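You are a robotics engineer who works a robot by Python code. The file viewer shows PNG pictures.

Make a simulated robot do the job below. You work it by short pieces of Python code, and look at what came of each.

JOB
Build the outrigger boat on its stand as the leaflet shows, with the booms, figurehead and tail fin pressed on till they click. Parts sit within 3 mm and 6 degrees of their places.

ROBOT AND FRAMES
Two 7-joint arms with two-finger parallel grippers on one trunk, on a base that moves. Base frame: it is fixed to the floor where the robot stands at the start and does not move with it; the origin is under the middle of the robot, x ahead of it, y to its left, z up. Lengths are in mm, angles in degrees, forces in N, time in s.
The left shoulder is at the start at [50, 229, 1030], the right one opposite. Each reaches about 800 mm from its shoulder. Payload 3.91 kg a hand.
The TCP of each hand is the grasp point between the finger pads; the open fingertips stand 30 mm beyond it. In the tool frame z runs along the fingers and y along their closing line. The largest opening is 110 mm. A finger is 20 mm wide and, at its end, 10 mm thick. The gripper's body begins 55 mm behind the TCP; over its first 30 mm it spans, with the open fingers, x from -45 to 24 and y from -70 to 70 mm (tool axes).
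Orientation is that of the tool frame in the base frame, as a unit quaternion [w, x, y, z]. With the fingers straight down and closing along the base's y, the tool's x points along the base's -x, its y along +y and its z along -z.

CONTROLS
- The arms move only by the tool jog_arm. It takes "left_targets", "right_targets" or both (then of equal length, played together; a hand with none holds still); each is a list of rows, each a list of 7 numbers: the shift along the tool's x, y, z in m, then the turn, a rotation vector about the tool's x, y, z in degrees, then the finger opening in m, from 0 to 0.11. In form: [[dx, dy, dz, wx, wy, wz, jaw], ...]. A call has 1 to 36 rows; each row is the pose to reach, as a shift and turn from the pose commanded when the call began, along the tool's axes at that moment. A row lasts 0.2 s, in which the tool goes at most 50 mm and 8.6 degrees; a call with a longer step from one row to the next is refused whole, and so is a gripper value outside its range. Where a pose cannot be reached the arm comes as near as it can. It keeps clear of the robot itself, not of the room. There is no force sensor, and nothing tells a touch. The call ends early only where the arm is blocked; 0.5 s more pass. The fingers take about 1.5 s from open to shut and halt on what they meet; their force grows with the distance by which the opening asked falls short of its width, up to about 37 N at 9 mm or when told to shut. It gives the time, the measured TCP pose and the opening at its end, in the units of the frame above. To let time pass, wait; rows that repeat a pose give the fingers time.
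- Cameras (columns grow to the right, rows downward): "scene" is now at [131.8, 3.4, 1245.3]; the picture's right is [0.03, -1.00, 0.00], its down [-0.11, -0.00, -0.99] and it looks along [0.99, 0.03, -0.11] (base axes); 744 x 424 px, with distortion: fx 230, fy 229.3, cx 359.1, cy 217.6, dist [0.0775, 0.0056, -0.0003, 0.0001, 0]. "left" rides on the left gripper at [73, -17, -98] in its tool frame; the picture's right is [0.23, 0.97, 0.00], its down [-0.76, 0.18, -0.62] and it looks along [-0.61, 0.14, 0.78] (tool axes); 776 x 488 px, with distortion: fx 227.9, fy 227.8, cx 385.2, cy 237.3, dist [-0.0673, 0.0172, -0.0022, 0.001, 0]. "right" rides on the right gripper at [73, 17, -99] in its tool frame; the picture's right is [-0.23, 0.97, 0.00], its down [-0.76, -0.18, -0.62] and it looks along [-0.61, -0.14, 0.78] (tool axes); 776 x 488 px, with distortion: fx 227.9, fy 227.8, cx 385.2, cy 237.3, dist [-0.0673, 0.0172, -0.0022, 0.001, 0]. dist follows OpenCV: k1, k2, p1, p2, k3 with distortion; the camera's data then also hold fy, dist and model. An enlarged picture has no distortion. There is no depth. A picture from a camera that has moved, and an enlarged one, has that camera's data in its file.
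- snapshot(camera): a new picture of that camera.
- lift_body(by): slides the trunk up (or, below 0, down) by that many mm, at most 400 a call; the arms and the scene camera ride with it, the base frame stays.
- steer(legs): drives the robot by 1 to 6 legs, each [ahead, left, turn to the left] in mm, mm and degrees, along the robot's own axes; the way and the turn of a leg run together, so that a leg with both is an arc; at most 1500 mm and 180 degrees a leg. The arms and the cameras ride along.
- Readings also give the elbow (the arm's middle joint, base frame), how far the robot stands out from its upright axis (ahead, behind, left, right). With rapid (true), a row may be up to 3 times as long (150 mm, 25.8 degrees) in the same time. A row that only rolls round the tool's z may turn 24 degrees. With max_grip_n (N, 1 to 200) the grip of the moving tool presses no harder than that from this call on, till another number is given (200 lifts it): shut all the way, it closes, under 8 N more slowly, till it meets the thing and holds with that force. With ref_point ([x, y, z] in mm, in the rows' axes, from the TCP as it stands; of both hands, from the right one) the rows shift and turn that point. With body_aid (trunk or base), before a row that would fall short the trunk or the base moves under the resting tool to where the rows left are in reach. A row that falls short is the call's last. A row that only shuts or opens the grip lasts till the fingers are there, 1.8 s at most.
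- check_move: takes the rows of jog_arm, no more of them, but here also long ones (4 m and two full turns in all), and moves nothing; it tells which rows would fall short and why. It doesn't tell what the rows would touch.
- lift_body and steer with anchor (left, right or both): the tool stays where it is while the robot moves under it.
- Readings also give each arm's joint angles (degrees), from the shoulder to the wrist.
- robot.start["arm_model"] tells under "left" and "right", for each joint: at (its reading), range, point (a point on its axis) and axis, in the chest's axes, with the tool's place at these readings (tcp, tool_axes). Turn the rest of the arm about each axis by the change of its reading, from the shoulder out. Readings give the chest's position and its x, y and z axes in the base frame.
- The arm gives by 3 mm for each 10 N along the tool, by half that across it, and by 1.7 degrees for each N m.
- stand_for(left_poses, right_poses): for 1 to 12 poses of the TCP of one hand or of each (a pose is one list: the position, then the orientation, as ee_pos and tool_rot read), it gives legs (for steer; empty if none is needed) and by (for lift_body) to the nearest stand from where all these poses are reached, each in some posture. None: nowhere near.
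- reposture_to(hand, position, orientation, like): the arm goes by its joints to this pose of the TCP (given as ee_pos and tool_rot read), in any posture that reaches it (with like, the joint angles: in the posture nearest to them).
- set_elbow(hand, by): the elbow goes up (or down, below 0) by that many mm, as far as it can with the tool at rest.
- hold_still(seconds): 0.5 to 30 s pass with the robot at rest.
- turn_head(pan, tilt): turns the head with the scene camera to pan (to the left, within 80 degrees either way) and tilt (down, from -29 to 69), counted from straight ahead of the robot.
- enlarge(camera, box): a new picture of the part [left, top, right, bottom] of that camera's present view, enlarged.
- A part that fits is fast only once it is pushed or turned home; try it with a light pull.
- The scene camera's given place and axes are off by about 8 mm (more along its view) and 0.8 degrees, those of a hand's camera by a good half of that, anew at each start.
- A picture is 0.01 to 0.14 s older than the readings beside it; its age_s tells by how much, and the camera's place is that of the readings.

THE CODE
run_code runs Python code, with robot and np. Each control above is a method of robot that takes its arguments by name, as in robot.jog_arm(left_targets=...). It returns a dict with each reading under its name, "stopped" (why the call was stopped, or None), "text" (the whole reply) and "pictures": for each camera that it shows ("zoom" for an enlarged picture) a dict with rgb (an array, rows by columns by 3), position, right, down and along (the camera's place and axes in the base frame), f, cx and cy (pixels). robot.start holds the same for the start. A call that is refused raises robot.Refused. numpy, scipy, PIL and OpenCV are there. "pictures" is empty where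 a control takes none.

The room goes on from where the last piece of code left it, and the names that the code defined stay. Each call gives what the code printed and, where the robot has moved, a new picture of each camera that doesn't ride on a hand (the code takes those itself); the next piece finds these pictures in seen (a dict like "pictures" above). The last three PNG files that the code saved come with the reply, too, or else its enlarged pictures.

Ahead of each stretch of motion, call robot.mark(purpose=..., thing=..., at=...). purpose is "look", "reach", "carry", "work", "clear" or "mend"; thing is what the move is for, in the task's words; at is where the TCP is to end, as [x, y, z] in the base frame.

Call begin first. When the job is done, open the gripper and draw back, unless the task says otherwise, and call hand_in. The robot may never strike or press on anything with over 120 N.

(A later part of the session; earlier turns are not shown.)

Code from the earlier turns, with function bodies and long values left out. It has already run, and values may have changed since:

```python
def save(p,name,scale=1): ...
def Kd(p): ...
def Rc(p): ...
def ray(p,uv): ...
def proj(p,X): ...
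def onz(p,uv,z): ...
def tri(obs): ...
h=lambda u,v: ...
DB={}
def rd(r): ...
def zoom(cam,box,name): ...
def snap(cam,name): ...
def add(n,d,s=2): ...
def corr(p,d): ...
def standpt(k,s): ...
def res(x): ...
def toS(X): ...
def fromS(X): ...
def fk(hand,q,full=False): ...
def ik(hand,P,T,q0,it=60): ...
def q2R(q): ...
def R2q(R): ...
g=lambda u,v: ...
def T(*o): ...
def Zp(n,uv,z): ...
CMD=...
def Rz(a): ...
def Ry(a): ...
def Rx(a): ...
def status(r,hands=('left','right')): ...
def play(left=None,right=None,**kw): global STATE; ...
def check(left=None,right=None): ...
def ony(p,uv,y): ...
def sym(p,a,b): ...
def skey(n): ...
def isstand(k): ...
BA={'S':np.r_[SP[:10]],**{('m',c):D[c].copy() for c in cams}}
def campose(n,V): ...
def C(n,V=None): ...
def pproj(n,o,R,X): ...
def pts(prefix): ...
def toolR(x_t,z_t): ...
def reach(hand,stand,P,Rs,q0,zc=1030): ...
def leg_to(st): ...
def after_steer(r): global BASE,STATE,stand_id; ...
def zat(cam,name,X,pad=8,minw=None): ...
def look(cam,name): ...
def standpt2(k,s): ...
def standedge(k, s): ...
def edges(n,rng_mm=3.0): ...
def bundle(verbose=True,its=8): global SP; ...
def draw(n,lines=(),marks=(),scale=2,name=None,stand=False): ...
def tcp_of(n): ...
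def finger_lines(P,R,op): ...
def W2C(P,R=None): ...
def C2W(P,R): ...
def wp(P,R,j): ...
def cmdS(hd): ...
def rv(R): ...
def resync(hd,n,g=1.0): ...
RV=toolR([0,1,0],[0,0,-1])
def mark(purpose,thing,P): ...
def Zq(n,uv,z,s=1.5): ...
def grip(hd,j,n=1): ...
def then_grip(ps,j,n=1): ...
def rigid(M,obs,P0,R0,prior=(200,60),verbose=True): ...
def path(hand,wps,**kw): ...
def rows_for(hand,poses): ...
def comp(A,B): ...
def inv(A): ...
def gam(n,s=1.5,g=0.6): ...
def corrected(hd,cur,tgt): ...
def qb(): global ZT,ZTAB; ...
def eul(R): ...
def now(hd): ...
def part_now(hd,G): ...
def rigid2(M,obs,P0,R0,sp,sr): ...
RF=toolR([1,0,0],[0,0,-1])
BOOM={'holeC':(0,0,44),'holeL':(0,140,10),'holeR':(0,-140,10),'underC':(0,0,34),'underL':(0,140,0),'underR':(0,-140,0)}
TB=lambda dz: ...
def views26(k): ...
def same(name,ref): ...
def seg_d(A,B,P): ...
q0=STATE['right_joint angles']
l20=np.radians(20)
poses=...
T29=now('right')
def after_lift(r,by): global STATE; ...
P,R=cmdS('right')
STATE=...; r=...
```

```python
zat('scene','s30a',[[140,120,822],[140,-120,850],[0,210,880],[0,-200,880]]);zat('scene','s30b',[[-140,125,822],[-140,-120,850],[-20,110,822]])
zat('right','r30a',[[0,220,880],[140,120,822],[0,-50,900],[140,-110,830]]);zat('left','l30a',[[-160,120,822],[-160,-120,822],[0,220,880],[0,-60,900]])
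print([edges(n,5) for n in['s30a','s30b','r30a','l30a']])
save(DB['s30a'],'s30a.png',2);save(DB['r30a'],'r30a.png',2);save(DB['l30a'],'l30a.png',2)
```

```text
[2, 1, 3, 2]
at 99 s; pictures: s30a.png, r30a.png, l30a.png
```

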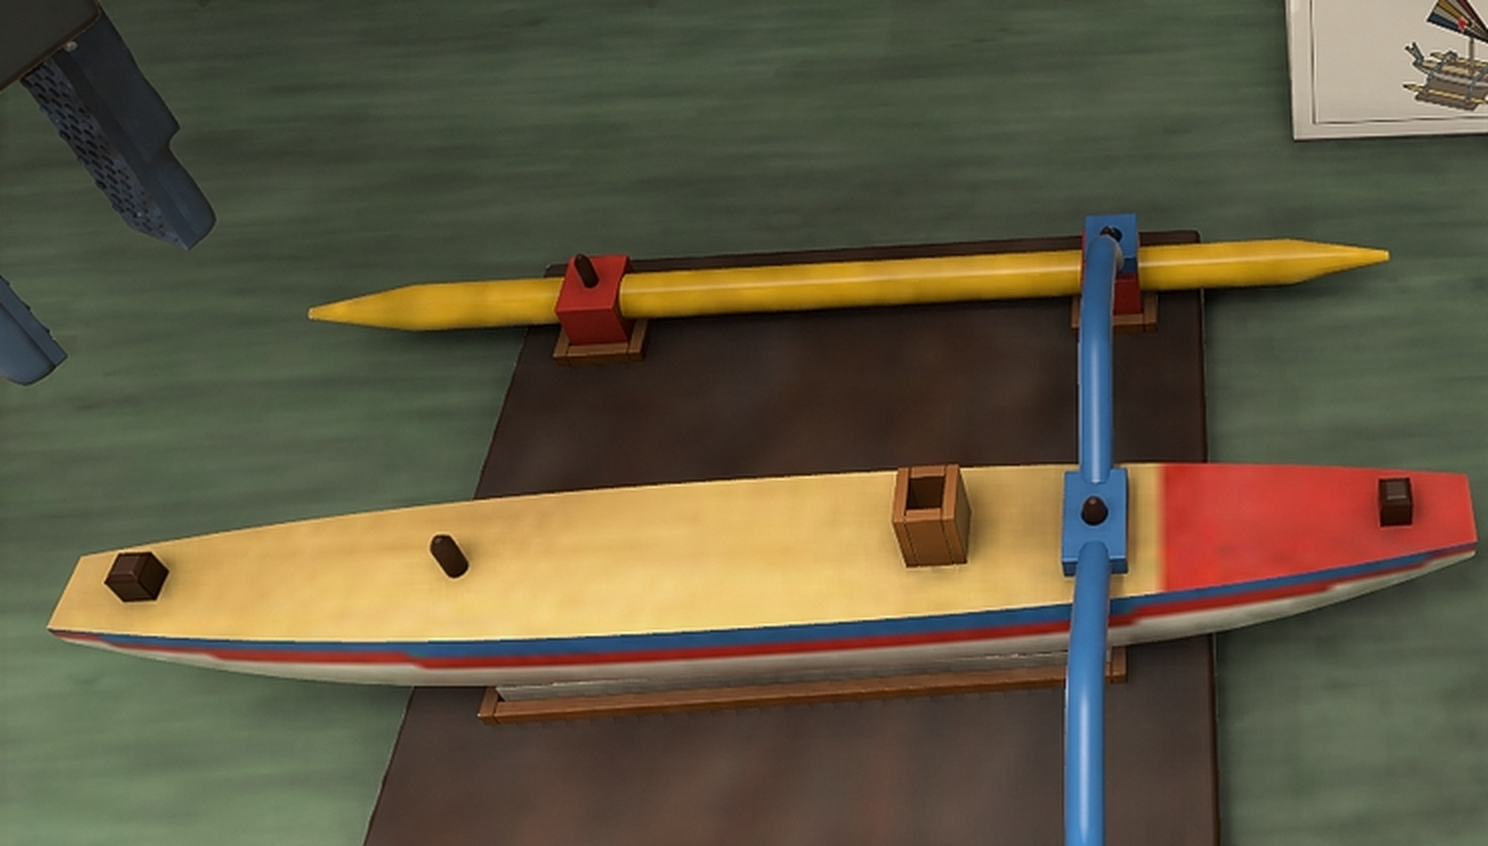

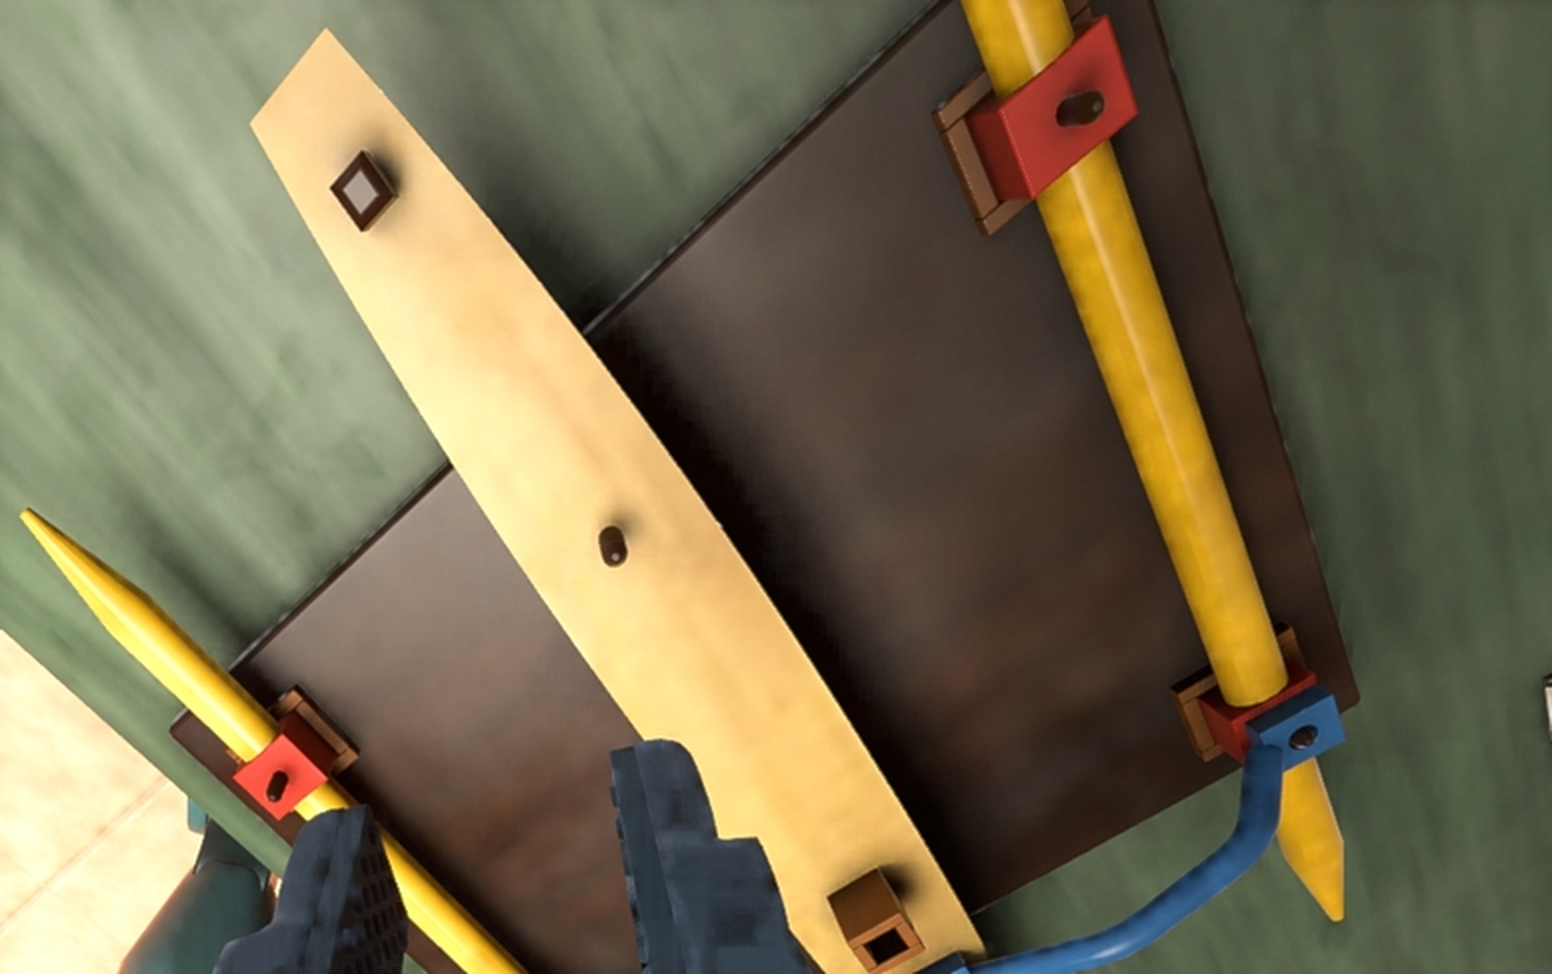

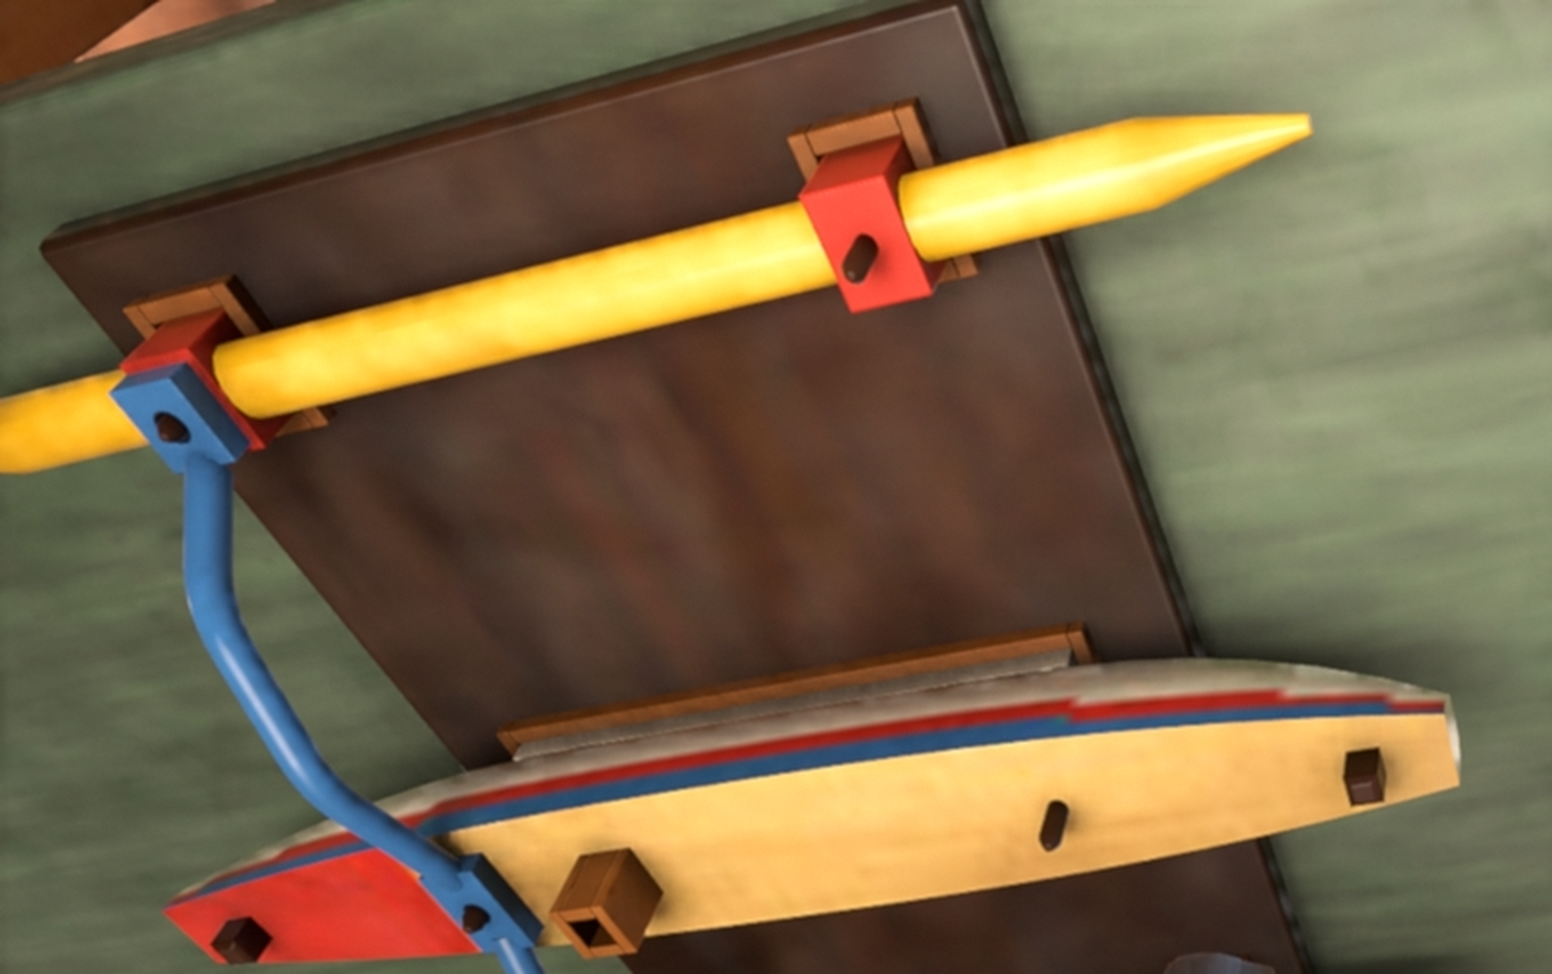

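```python
add('s30a',{'FL.nl':(553,355),'FL.nr':(639,352),'FR.nl':(1071,320),'FR.nr':(1158,317),'C.nl':(478,716),'C.nr':(1127,674),'FF2.pegL':(578,257),'H2.pegA':(439,538),'H2.pegF':(1095,501),'H2.stern_s':(47,630),'H2.stern_p':(80,557),'H2.bow_p':(1468,474),'H2.bow_s':(1478,542),'H2.st_sa':(893,522),'H2.st_sf':(953,519),'H2.st_pa':(898,468),'H2.st_pf':(958,464),'H2.sternpeg':(126,564),'H2.bowpeg':(1396,486),'FF2.tipL':(309,314),'FF2.tipR':(1389,256)})
add('r30a',{'FL.nl':(938,111),'FL.nr':(989,236),'FR.nl':(1176,692),'NL.fl':(293,691),'NL.fr':(356,757),'FF2.pegL':(1097,104),'FN2.pegL':(272,797),'H2.pegA':(616,556),'H2.stern_s':(249,124),'H2.stern_p':(327,28),'H2.sternpeg':(360,191),'H2.st_sa':(849,941),'H2.st_pa':(901,911),'H2.st_pf':(923,948),'FN2.tipL':(25,513),'FF2.tipR':(1337,919)})
add('l30a',{'NL.nl':(910,106),'NL.nr':(786,139),'NL.fl':(974,277),'NR.nl':(222,283),'NR.nr':(122,312),'NR.fl':(324,426),'C.nl':(1082,629),'C.nr':(497,737),'FN2.pegL':(853,275),'H2.pegA':(1049,845),'H2.pegF':(469,926),'H2.stern_s':(1444,713),'H2.stern_p':(1459,786),'H2.bow_s':(164,910),'H2.st_sa':(599,906),'H2.st_sf':(549,913),'H2.st_pa':(632,952),'H2.st_pf':(582,959),'H2.sternpeg':(1365,794),'H2.bowpeg':(230,951),'FN2.tipL':(1310,124)})
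qb();print(BA[('b',2)]);pts('H2');pts('FF2');pts('FN2')
resync('right','R30');resync('left','L30')
zoom('left',[440,50,680,215],'l30s');zoom('left',[510,105,610,170],'l30t');zoom('scene',[0,235,180,345],'s30s');zoom('scene',[0,280,90,335],'s30t');zoom('left',[70,135,210,255],'l30h')
save(DB['l30s'],'l30s.png',2);save(DB['s30s'],'s30s.png',2);save(DB['l30t'],'l30t.png',1.2)
```

```text
med res 0.29 stand [806.31 279.21 822.89  13.2  139.91  99.82  37.07  33.09  43.
  bad s30a [('FR.nl', np.float64(3.4)), ('FR.nr', np.float64(2.7)), ('H2.bowpeg', np.float64(2.3))] 0/2 edges
[-0.51 -0.16 -0.01]
H2.bow_s [ -11.46 -220.53  876.42]
H2.bowpeg [  -0.37 -195.29  891.06]
H2.pegA [  1.21  99.47 894.66]
H2.pegF [   0.71 -101.02  893.57]
H2.st_pa [  9.6  -41.5  905.92]
H2.st_pf [  9.19 -59.65 906.15]
H2.st_sa [ -8.55 -41.68 905.17]
H2.st_sf [ -8.83 -59.4  905.07]
H2.stern_p [ 13.34 219.38 878.23]
H2.stern_s [-10.74 219.62 877.33]
H2.sternpeg [  1.51 194.73 891.41]
FF2.pegL [140.3  100.14 859.78]
FF2.tipR [ 137.87 -209.85  836.01]
FN2.pegL [-139.53  101.43  859.49]
FN2.tipL [-139.56  210.77  834.26]
right seen [ -18.18  119.49 1076.36] minus cmd [-2.51 -1.86  0.36] [-0.04  0.02  0.11]
left seen [-166.04  255.06 1180.22] minus cmd [-5.53 -2.15  0.22] [-0.13 -0.17  0.25]
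at 99 s; pictures: l30s.png, s30s.png, l30t.png
```

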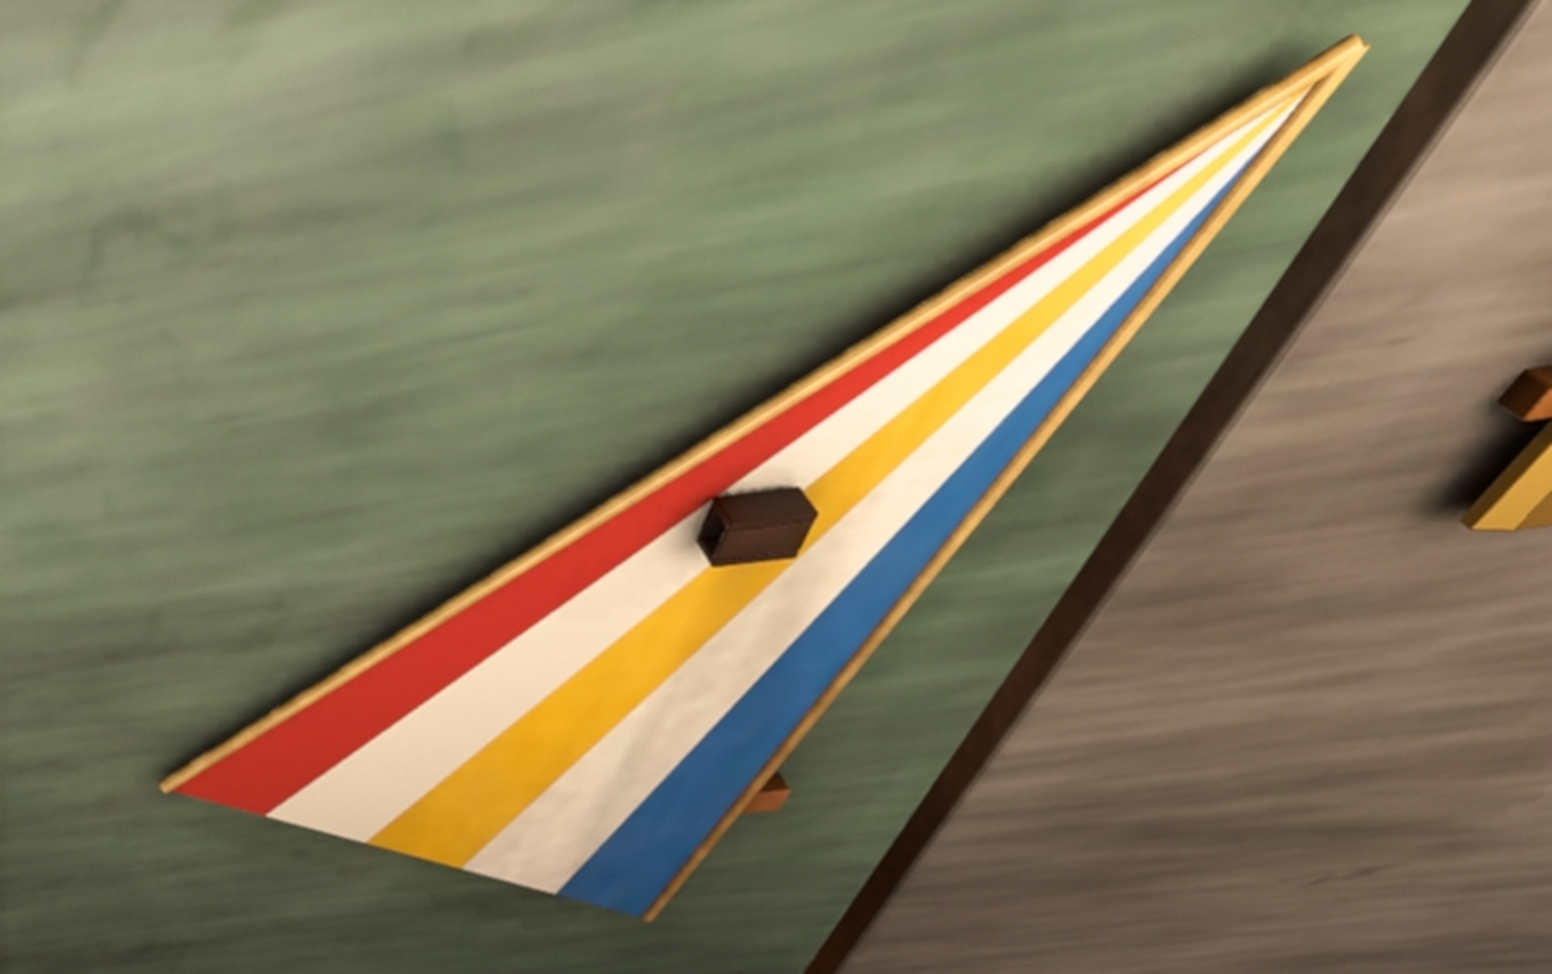

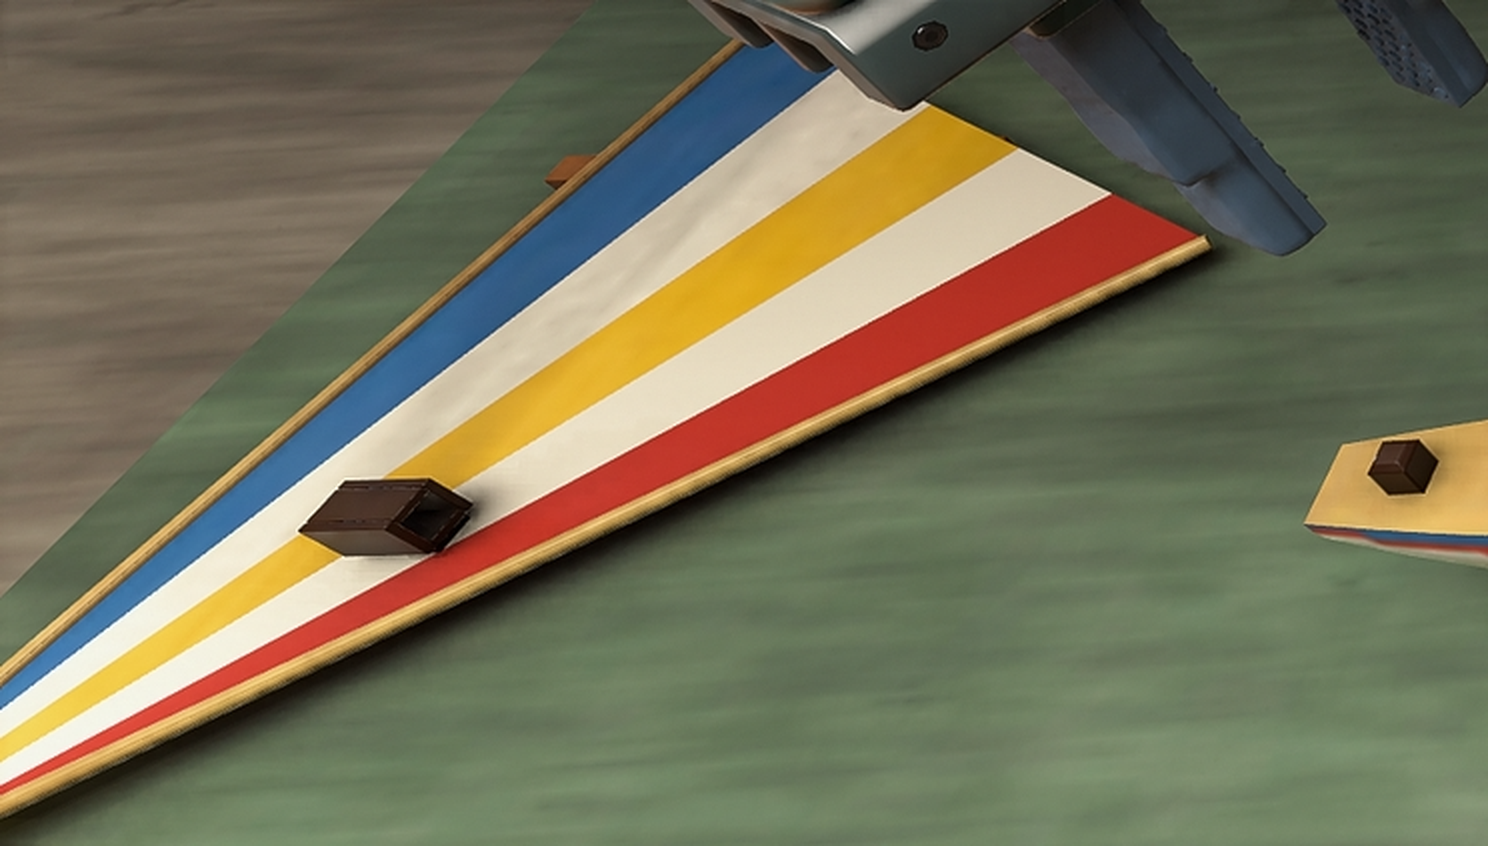

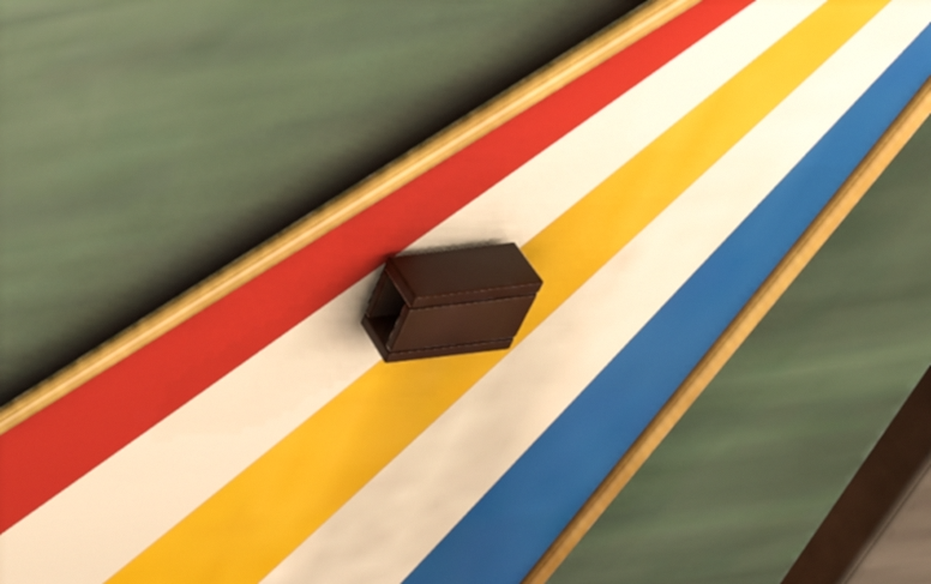

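```python
import io
look('scene','S31');look('left','L31');look('right','R31')
save(DB['S31'],'S31.png',2);save(DB['L31'],'L31.png',2);save(DB['R31'],'R31.png',2)
print(STATE.keys() if hasattr(STATE,'keys') else STATE)
print(STATE)
```

```text
dict_keys(['stopped', 'clock', 'left_ee_pos', 'left_tool_rot', 'left_opening', 'left_joint angles', 'left_elbow', 'right_ee_pos', 'right_tool_rot', 'right_opening', 'right_joint angles', 'right_elbow', 'trunk travel left (down, up)', 'robot x, y, heading', 'stands out', 'chest position', 'chest axes', 'head pan, tilt'])
{'stopped': None, 'clock': 98.7, 'left_ee_pos': [587.6, 491.4, 1179.0], 'left_tool_rot': [0.147, 0.105, 0.983, -0.016], 'left_opening': 24.1, 'left_joint angles': [117.6, 67.7, -90.7, 115.4, 111.8, -90.6, -3.2], 'left_elbow': [250.0, 528.1, 1266.7], 'right_ee_pos': [760.9, 389.9, 1076.6], 'right_tool_rot': [-0.002, 0.782, 0.623, -0.005], 'right_opening': 31.8, 'right_joint angles': [123.9, -6.2, -125.2, 75.0, -42.9, 68.6, 25.6], 'right_elbow': [814.9, 112.9, 1361.7], 'trunk travel left (down, up)': [-421.0, 82.0], 'robot x, y, heading': [464.4, 38.6, 42.0], 'stands out': [556.0, 295.0, 571.0, 295.0], 'chest position': [463.4, 36.1, 1200.5], 'chest axes': [[0.7417, 0.6708, 0.0], [-0.6708, 0.7417, 0.0], [0.0, 0.0, 1.0]], 'head pan, tilt': [-33.0, 44.0]}
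at 99 s; pictures: S31.png, L31.png, R31.png
```

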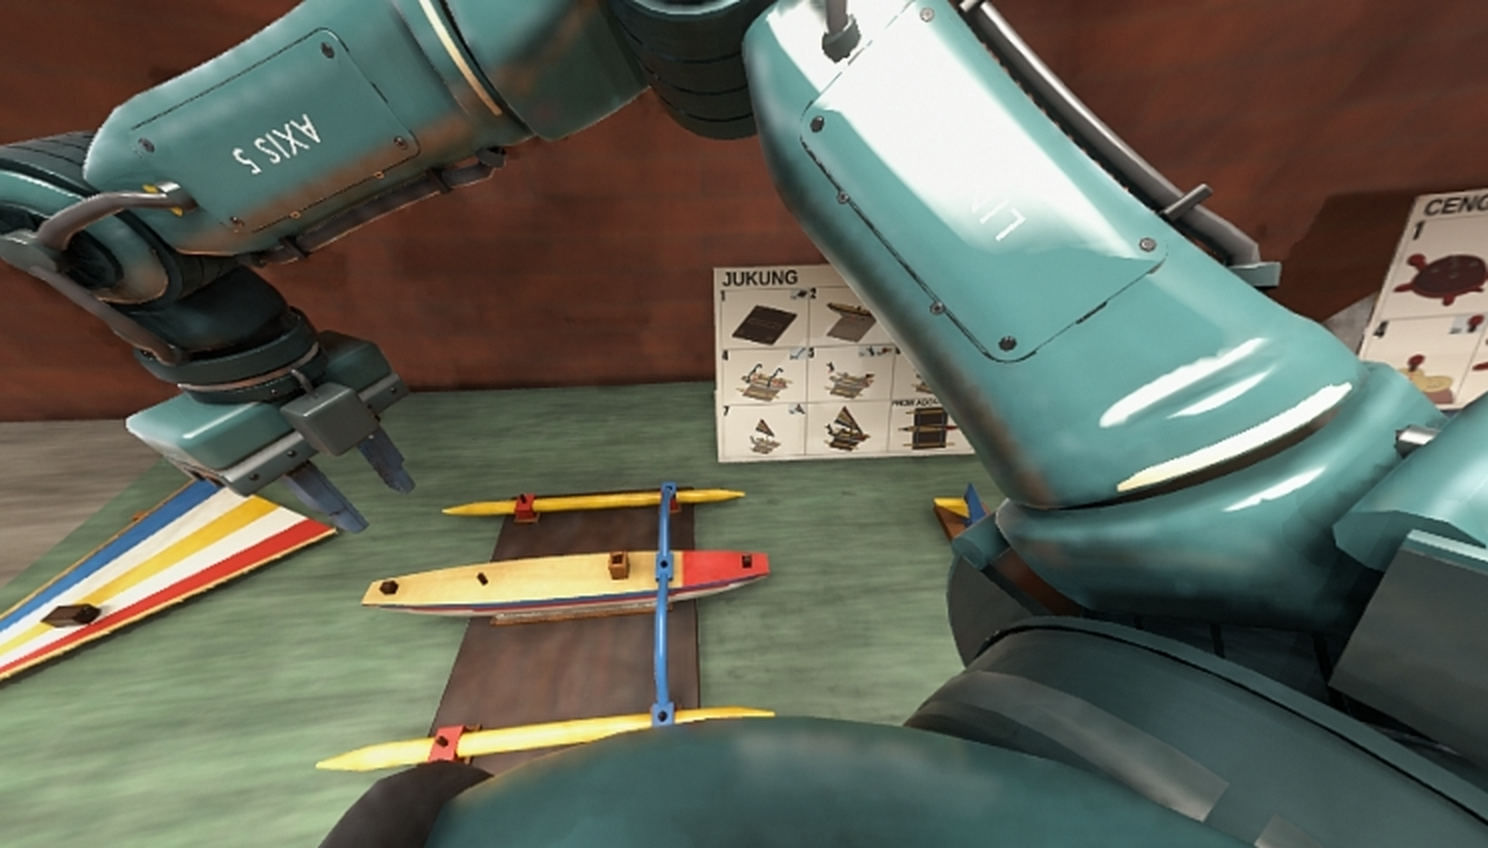

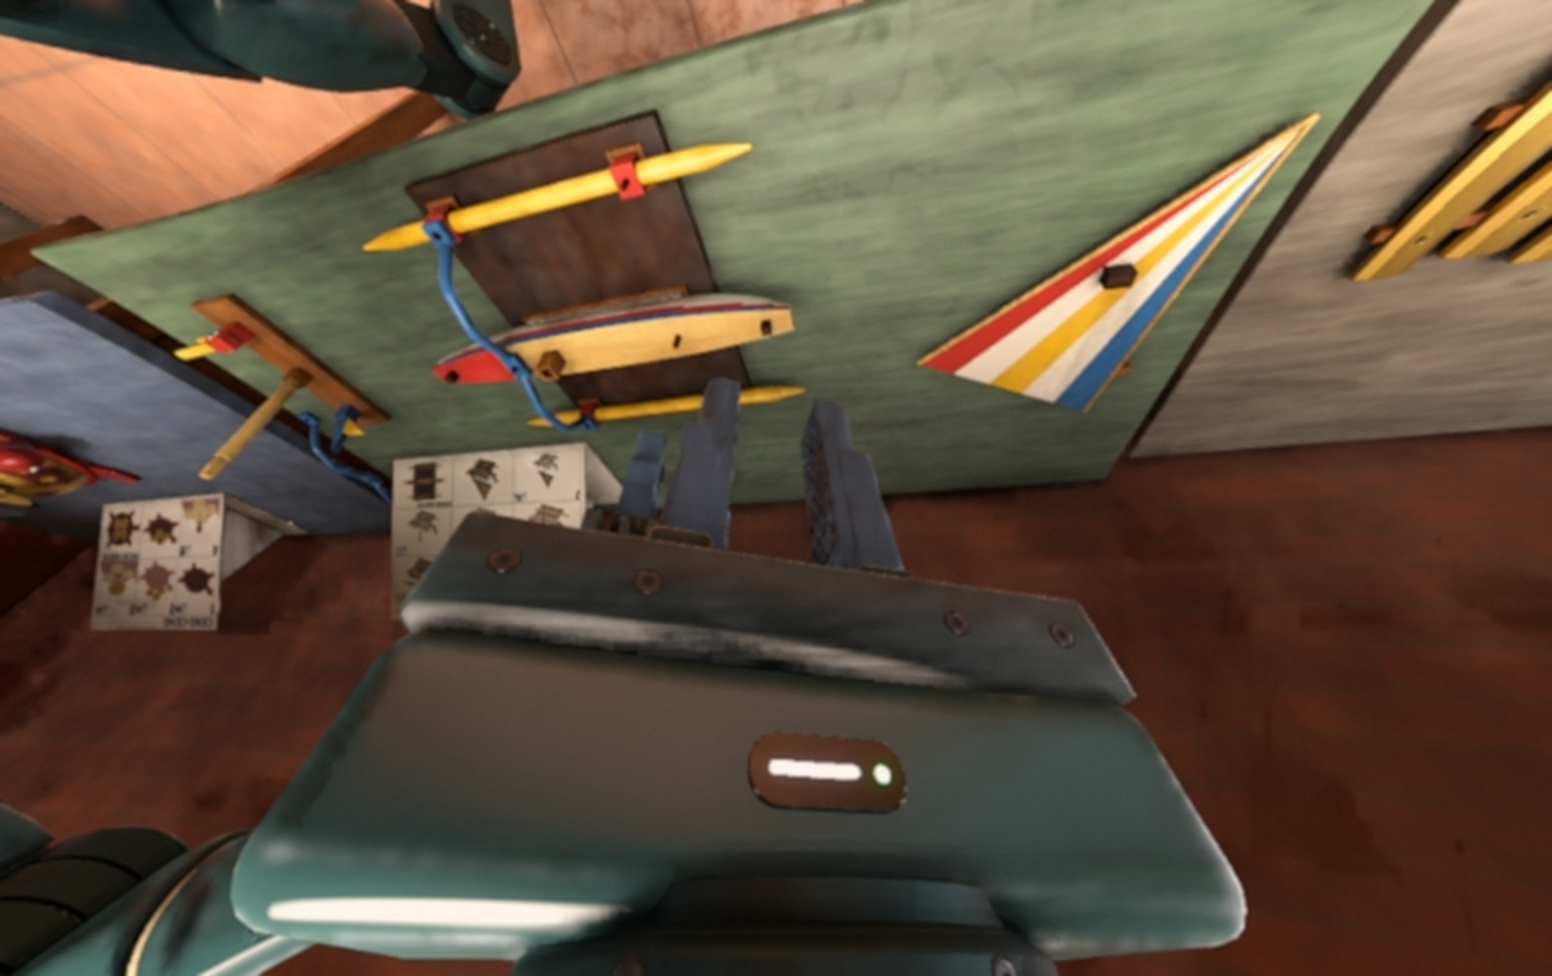

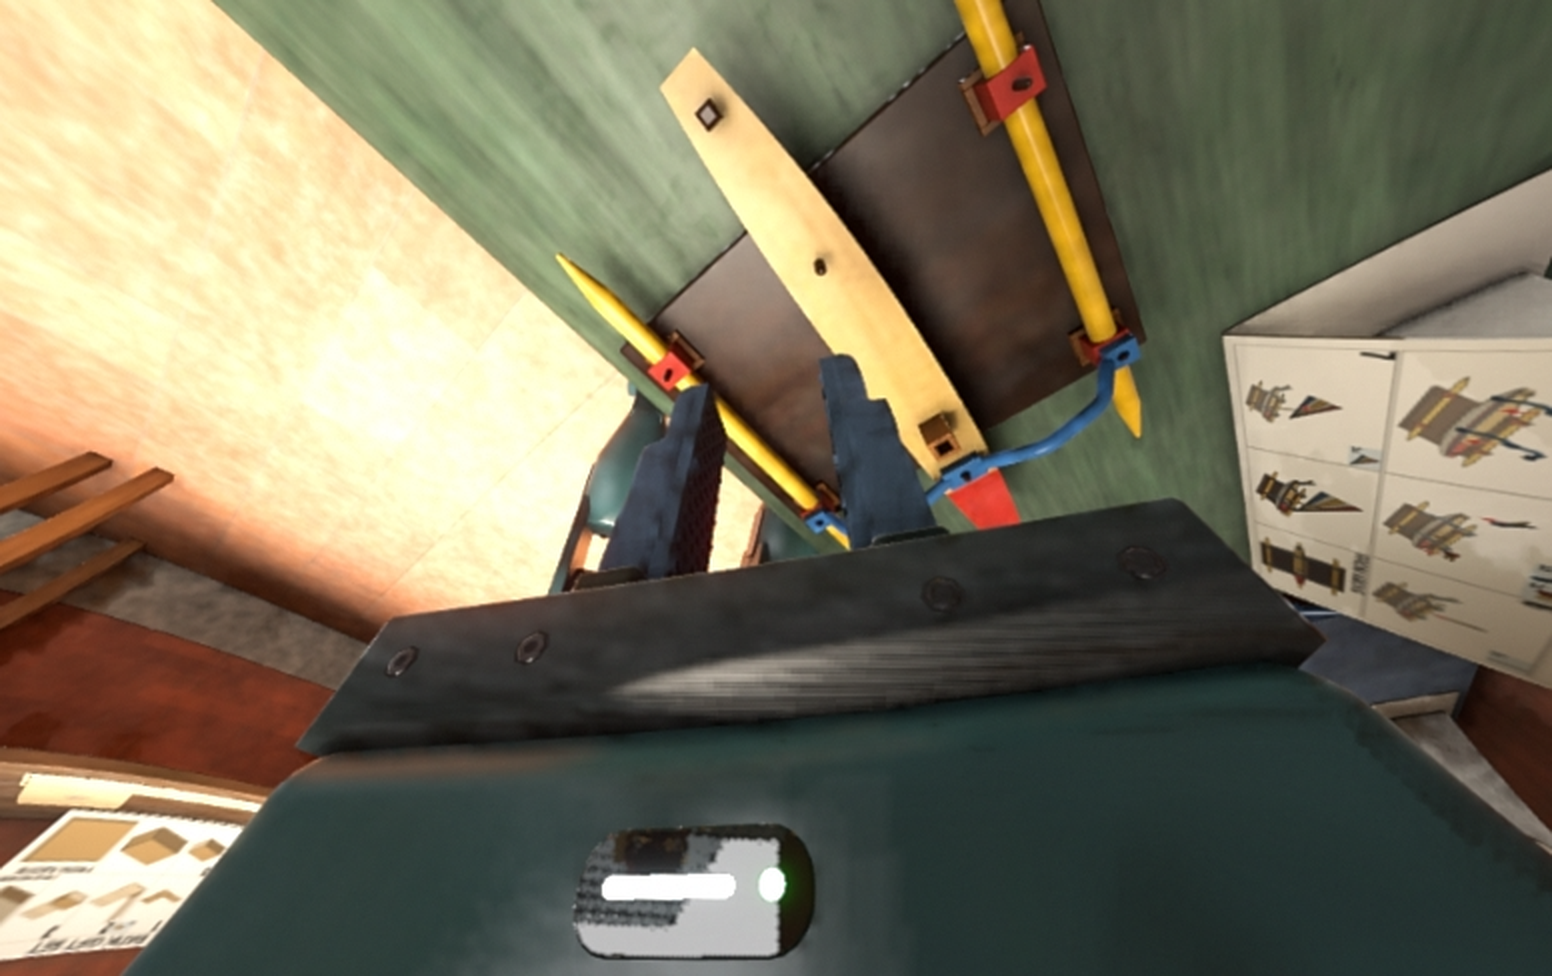

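```python
def chestS():
    cp=np.array(STATE['chest position'],float); A=np.array(STATE['chest axes'],float).T
    return C2W(cp,A)
def sim(hand,ps,obst={},q0=None,ch=None,every=1,show=True):
    Pc,Rc_=ch or chestS(); q=np.array(q0 if q0 is not None else STATE[hand+'_joint angles'],float); best={k:(1e9,None) for k in obst}
    out=[]
    for i,(P,R,j) in enumerate(ps):
        Ps,Rs_=C2W(P,R); q,e,ea=ik(hand,Rc_.T@(Ps-Pc),Rc_.T@Rs_,q,100)
        _,_,pt,_=fk(hand,q,True); pt=pt@Rc_.T+Pc; out.append((q.copy(),pt,e,ea))
        for k,X in obst.items():
            for nm,A,B in(('upper',pt[1],pt[3]),('fore',pt[3],pt[5]),('wrist',pt[5],Ps-55*Rs_[:,2])):
                d=min(seg_d(A,B,np.array(x,float)) for x in np.atleast_2d(X))
                if d<best[k][0]: best[k]=(round(d),nm,i)
    if show: print('end q',out[-1][0].round(),'elbow',out[-1][1][3].round(),'wrist',out[-1][1][5].round(),'maxerr',round(max(o[2] for o in out),1),round(max(o[3] for o in out),1),best)
    return out
LEAF=np.array([[224+t*159,v,801+t*264] for t in np.linspace(0,1,12) for v in np.linspace(-603,-178,18)])
OB={'mast':np.array([[0,-522,z] for z in (1004,960,900)]),'leaf':LEAF}
print(cmdS('right'),chestS())
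B2=np.array([231.1,-647.2,866.0])
ps=path('right',[wp([120,-380,1110],Rz(20)@RF,32),wp([215,-647,1020],RF,32),wp(B2+[0,0,45],RF,32)],v=260,w=45,blend=70)
check(right=ps); o=sim('right',ps,OB)
for k in range(0,len(ps),3): print(toS(ps[k][0]).round(),o[k][0].round(),o[k][1][3].round())
o2=sim('right',[wp(B2,RF,32)],OB,q0=o[-1][0])
```

```text
(array([ -18.18,  119.49, 1076.36]), array([[ 0.44,  0.9 , -0.01],
       [ 0.9 , -0.44, -0.  ],
       [-0.01, -0.01, -1.  ]])) (array([-389.89, -158.44, 1200.5 ]), array([[ 0.88, -0.48,  0.  ],
       [ 0.48,  0.88,  0.  ],
       [ 0.  ,  0.  ,  1.  ]]))
20 rows: every row is in reach
end q [ 115.   83. -147.   50.  -65.   68.  -11.] elbow [ -42. -578. 1206.] wrist [ 231. -647. 1101.] maxerr 0.1 0.0 {'mast': (175, 'fore', 13), 'leaf': (91, 'wrist', 19)}
[ -14.  107. 1077.] [ 125.   -4. -126.   78.  -43.   68.   27.] [ -28. -175. 1368.]
[  23.  -29. 1086.] [ 137.   17. -134.  104.  -46.   61.   35.] [  -9. -296. 1410.]
[  65. -178. 1096.] [ 149.   42. -147.  118.  -56.   67.   38.] [ -20. -445. 1395.]
[ 106. -326. 1106.] [ 159.   79. -147.  117.  -75.   96.   37.] [ -53. -579. 1262.]
[ 152. -468. 1080.] [ 164.  102. -140.  102.  -97.  115.   20.] [ -87. -602. 1146.]
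[ 201. -605. 1032.] [ 160.  102. -139.   73. -107.  106.    0.] [ -91. -604. 1147.]
[ 230. -647.  924.] [ 120.   85. -147.   52.  -70.   71.   -9.] [ -50. -584. 1205.]
end q [  98.   77. -147.   44.  -50.   60.  -16.] elbow [ -20. -558. 1196.] wrist [ 231. -647. 1056.] maxerr 0.0 0.0 {'mast': (172, 'fore', 0), 'leaf': (71, 'wrist', 0)}
at 99 s; pictures: scene
```

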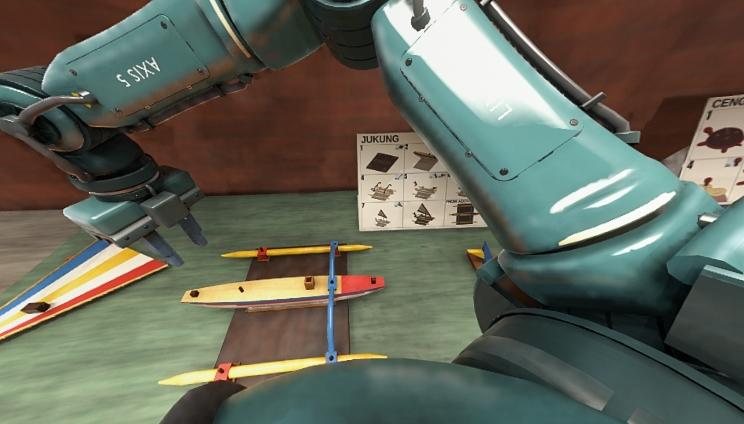

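```python
ps=path('right',[wp([165,-300,1060],Rz(20)@RF,32),wp([222,-647,1010],RF,32),wp(B2+[0,0,40],RF,32)],v=260,w=45,blend=70)
ok=check(right=ps); o=sim('right',ps,OB)
if ok:
    mark('reach','boom',B2)
    play(right=ps)
    look('right','R32'); look('left','L32')
    zat('right','r32a',[B2+[0,0,-25],[80,-647,800],B2+[30,0,-20]],pad=20)
    save(DB['R32'],'R32.png',2); gam('r32a')
```

```text
20 rows: every row is in reach
end q [ 113.   82. -147.   49.  -64.   67.  -11.] elbow [ -40. -576. 1205.] wrist [ 231. -647. 1096.] maxerr 0.1 0.0 {'mast': (187, 'fore', 14), 'leaf': (88, 'wrist', 19)}
Traceback (most recent call last):
  File "code88", line 5, in <module>
    play(right=ps)
    ~~~~^^^^^^^^^^
  File "code12", line 48, in play
    r=robot.jog_arm(**{k+'_targets':rows_for(k,v[i:i+36]) for k,v in tr.items()},**kw)
Refused: row 3 steps farther than a row can; nothing moved
at 99 s; pictures: scene
```

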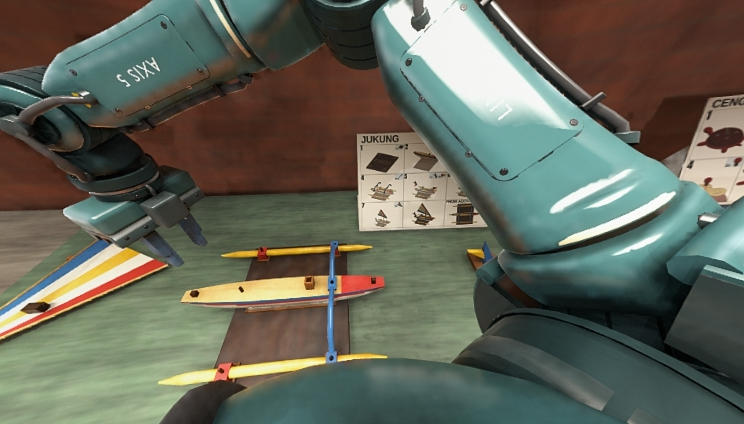

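```python
ps=path('right',[wp([165,-300,1060],Rz(20)@RF,32),wp([222,-647,1010],RF,32),wp(B2+[0,0,40],RF,32)],v=230,w=40,blend=70)
ok=check(right=ps)
if ok:
    mark('reach','boom',B2)
    play(right=ps)
    look('right','R32'); look('left','L32')
    zat('right','r32a',[B2+[0,0,-25],[80,-647,800],B2+[30,0,-20]],pad=20)
    save(DB['R32'],'R32.png',2); gam('r32a')
```

```text
22 rows: every row is in reach
t=103.6 stopped=None
 right: S=[ 232.19 -649.69  907.3 ] err(S)=[ 0.45 -2.67  1.3 ] rot=[-0.11 -0.01  0.  ] open=31.8 q=[100.6, 84.1, -129.5, 49.2, -69.4, 69.2, -10.1] elbow=[ -45.75 -582.66 1198.  ]
 chest=[463.2, 35.9, 1201.0] base=[464.4, 38.5, 42.0]
["right joints allow a turn about the tool's z of: [180.0, -160.0]"]
at 104 s; pictures: scene, R32.png, r32a.png
```

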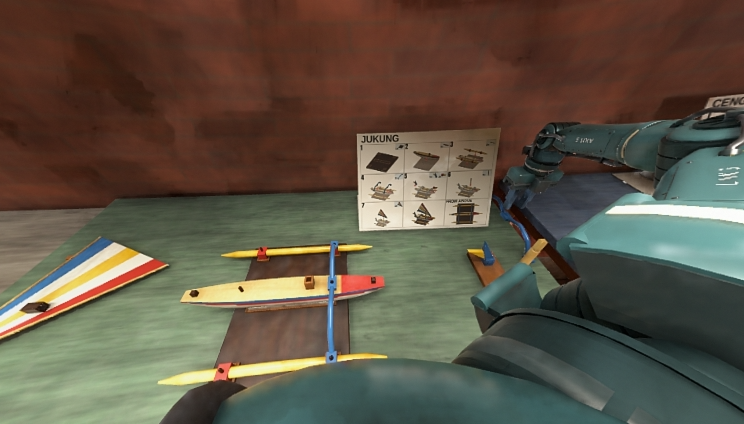

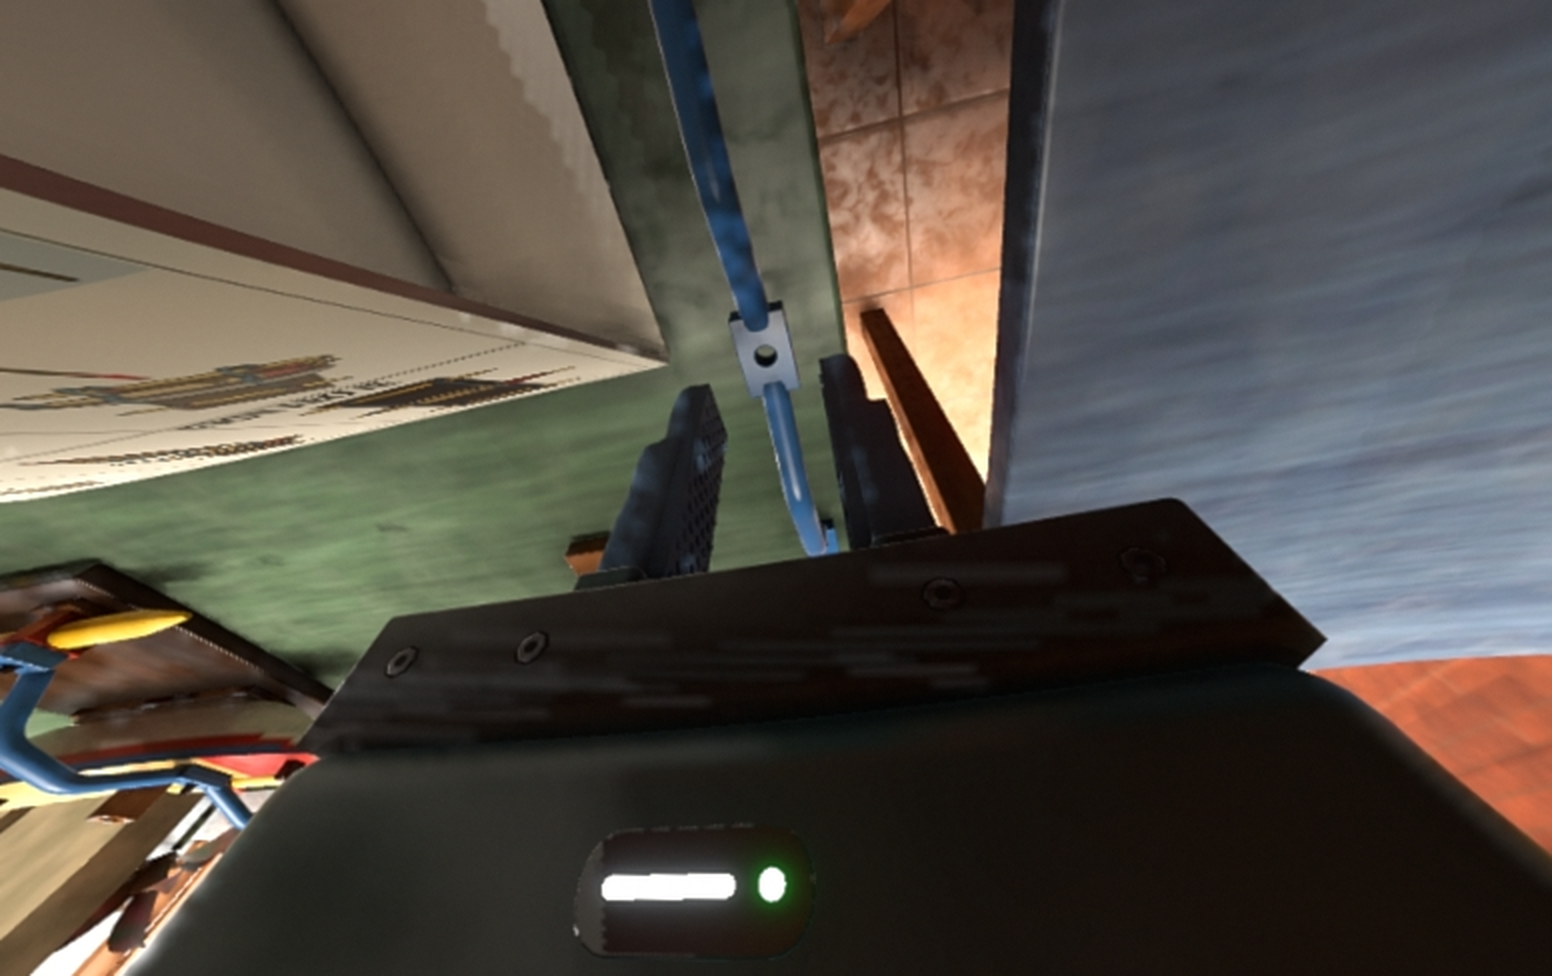

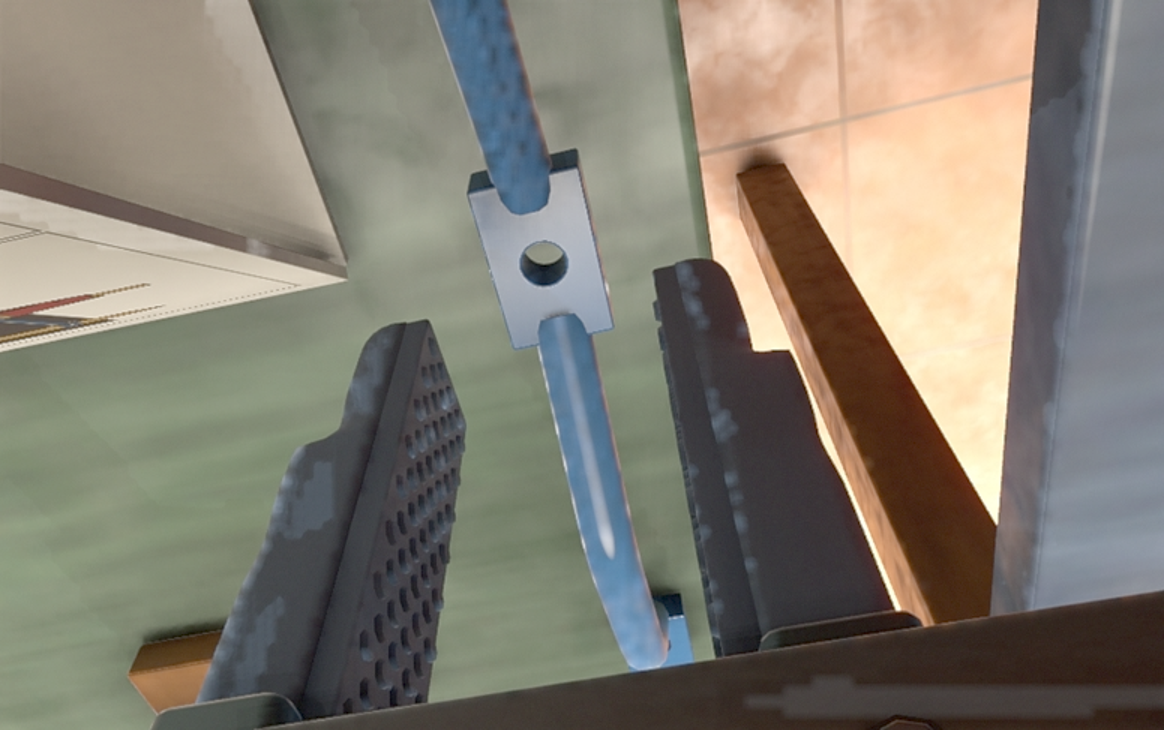

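```python
O32=[('r32a',1.5,{'Ct_fr':(468,193),'Ct_nr':(579,167),'Ct_fl':(513,349),'Ct_nl':(613,328),'Cb_fr':(471,175),'Cb_nr':(577,149),'holeC':(543,263),'Lt_nr':(683,613),'Lb_nr':(680,594)})]
B32=rigid2(BOOM,O32,[231.1,-647.2,800.9],Rz(90),[20,20,3],[0.2,0.2,5])
T32=tcp_of('r32a'); print(T32[0],eul(T32[1]),cmdS('right')[0])
look('scene','S32'); zat('scene','s32a',[B2+[0,0,30],[80,-647,800],[380,-647,800]],pad=6)
L=[np.array([BOOM['Ct_'+k] for k in('fl','fr','nr','nl','fl')])@B32[1].T+B32[0],np.array([BOOM['Lt_'+k] for k in('fl','fr','nr','nl','fl')])@B32[1].T+B32[0],np.array([BOOM['Rt_'+k] for k in('fl','fr','nr','nl','fl')])@B32[1].T+B32[0]]+finger_lines(*T32,31.8)
draw('r32a',lines=L,scale=1.5); draw('s32a',lines=L,scale=2)
```

```text
P [ 229.64 -646.13  797.88] yaw,pitch(u),roll(v) [89.89  0.42  0.03] sd [0.41 0.17 0.76 0.19 0.2  0.11] med 0.9 [(('r32a', 'Lb_nr'), 2.5)]
[ 231.85 -648.38  907.6 ] [ 179.85    0.01 -179.92] [ 231.1 -647.2  906. ]
at 104 s; pictures: r32a_o.png, s32a_o.png
```

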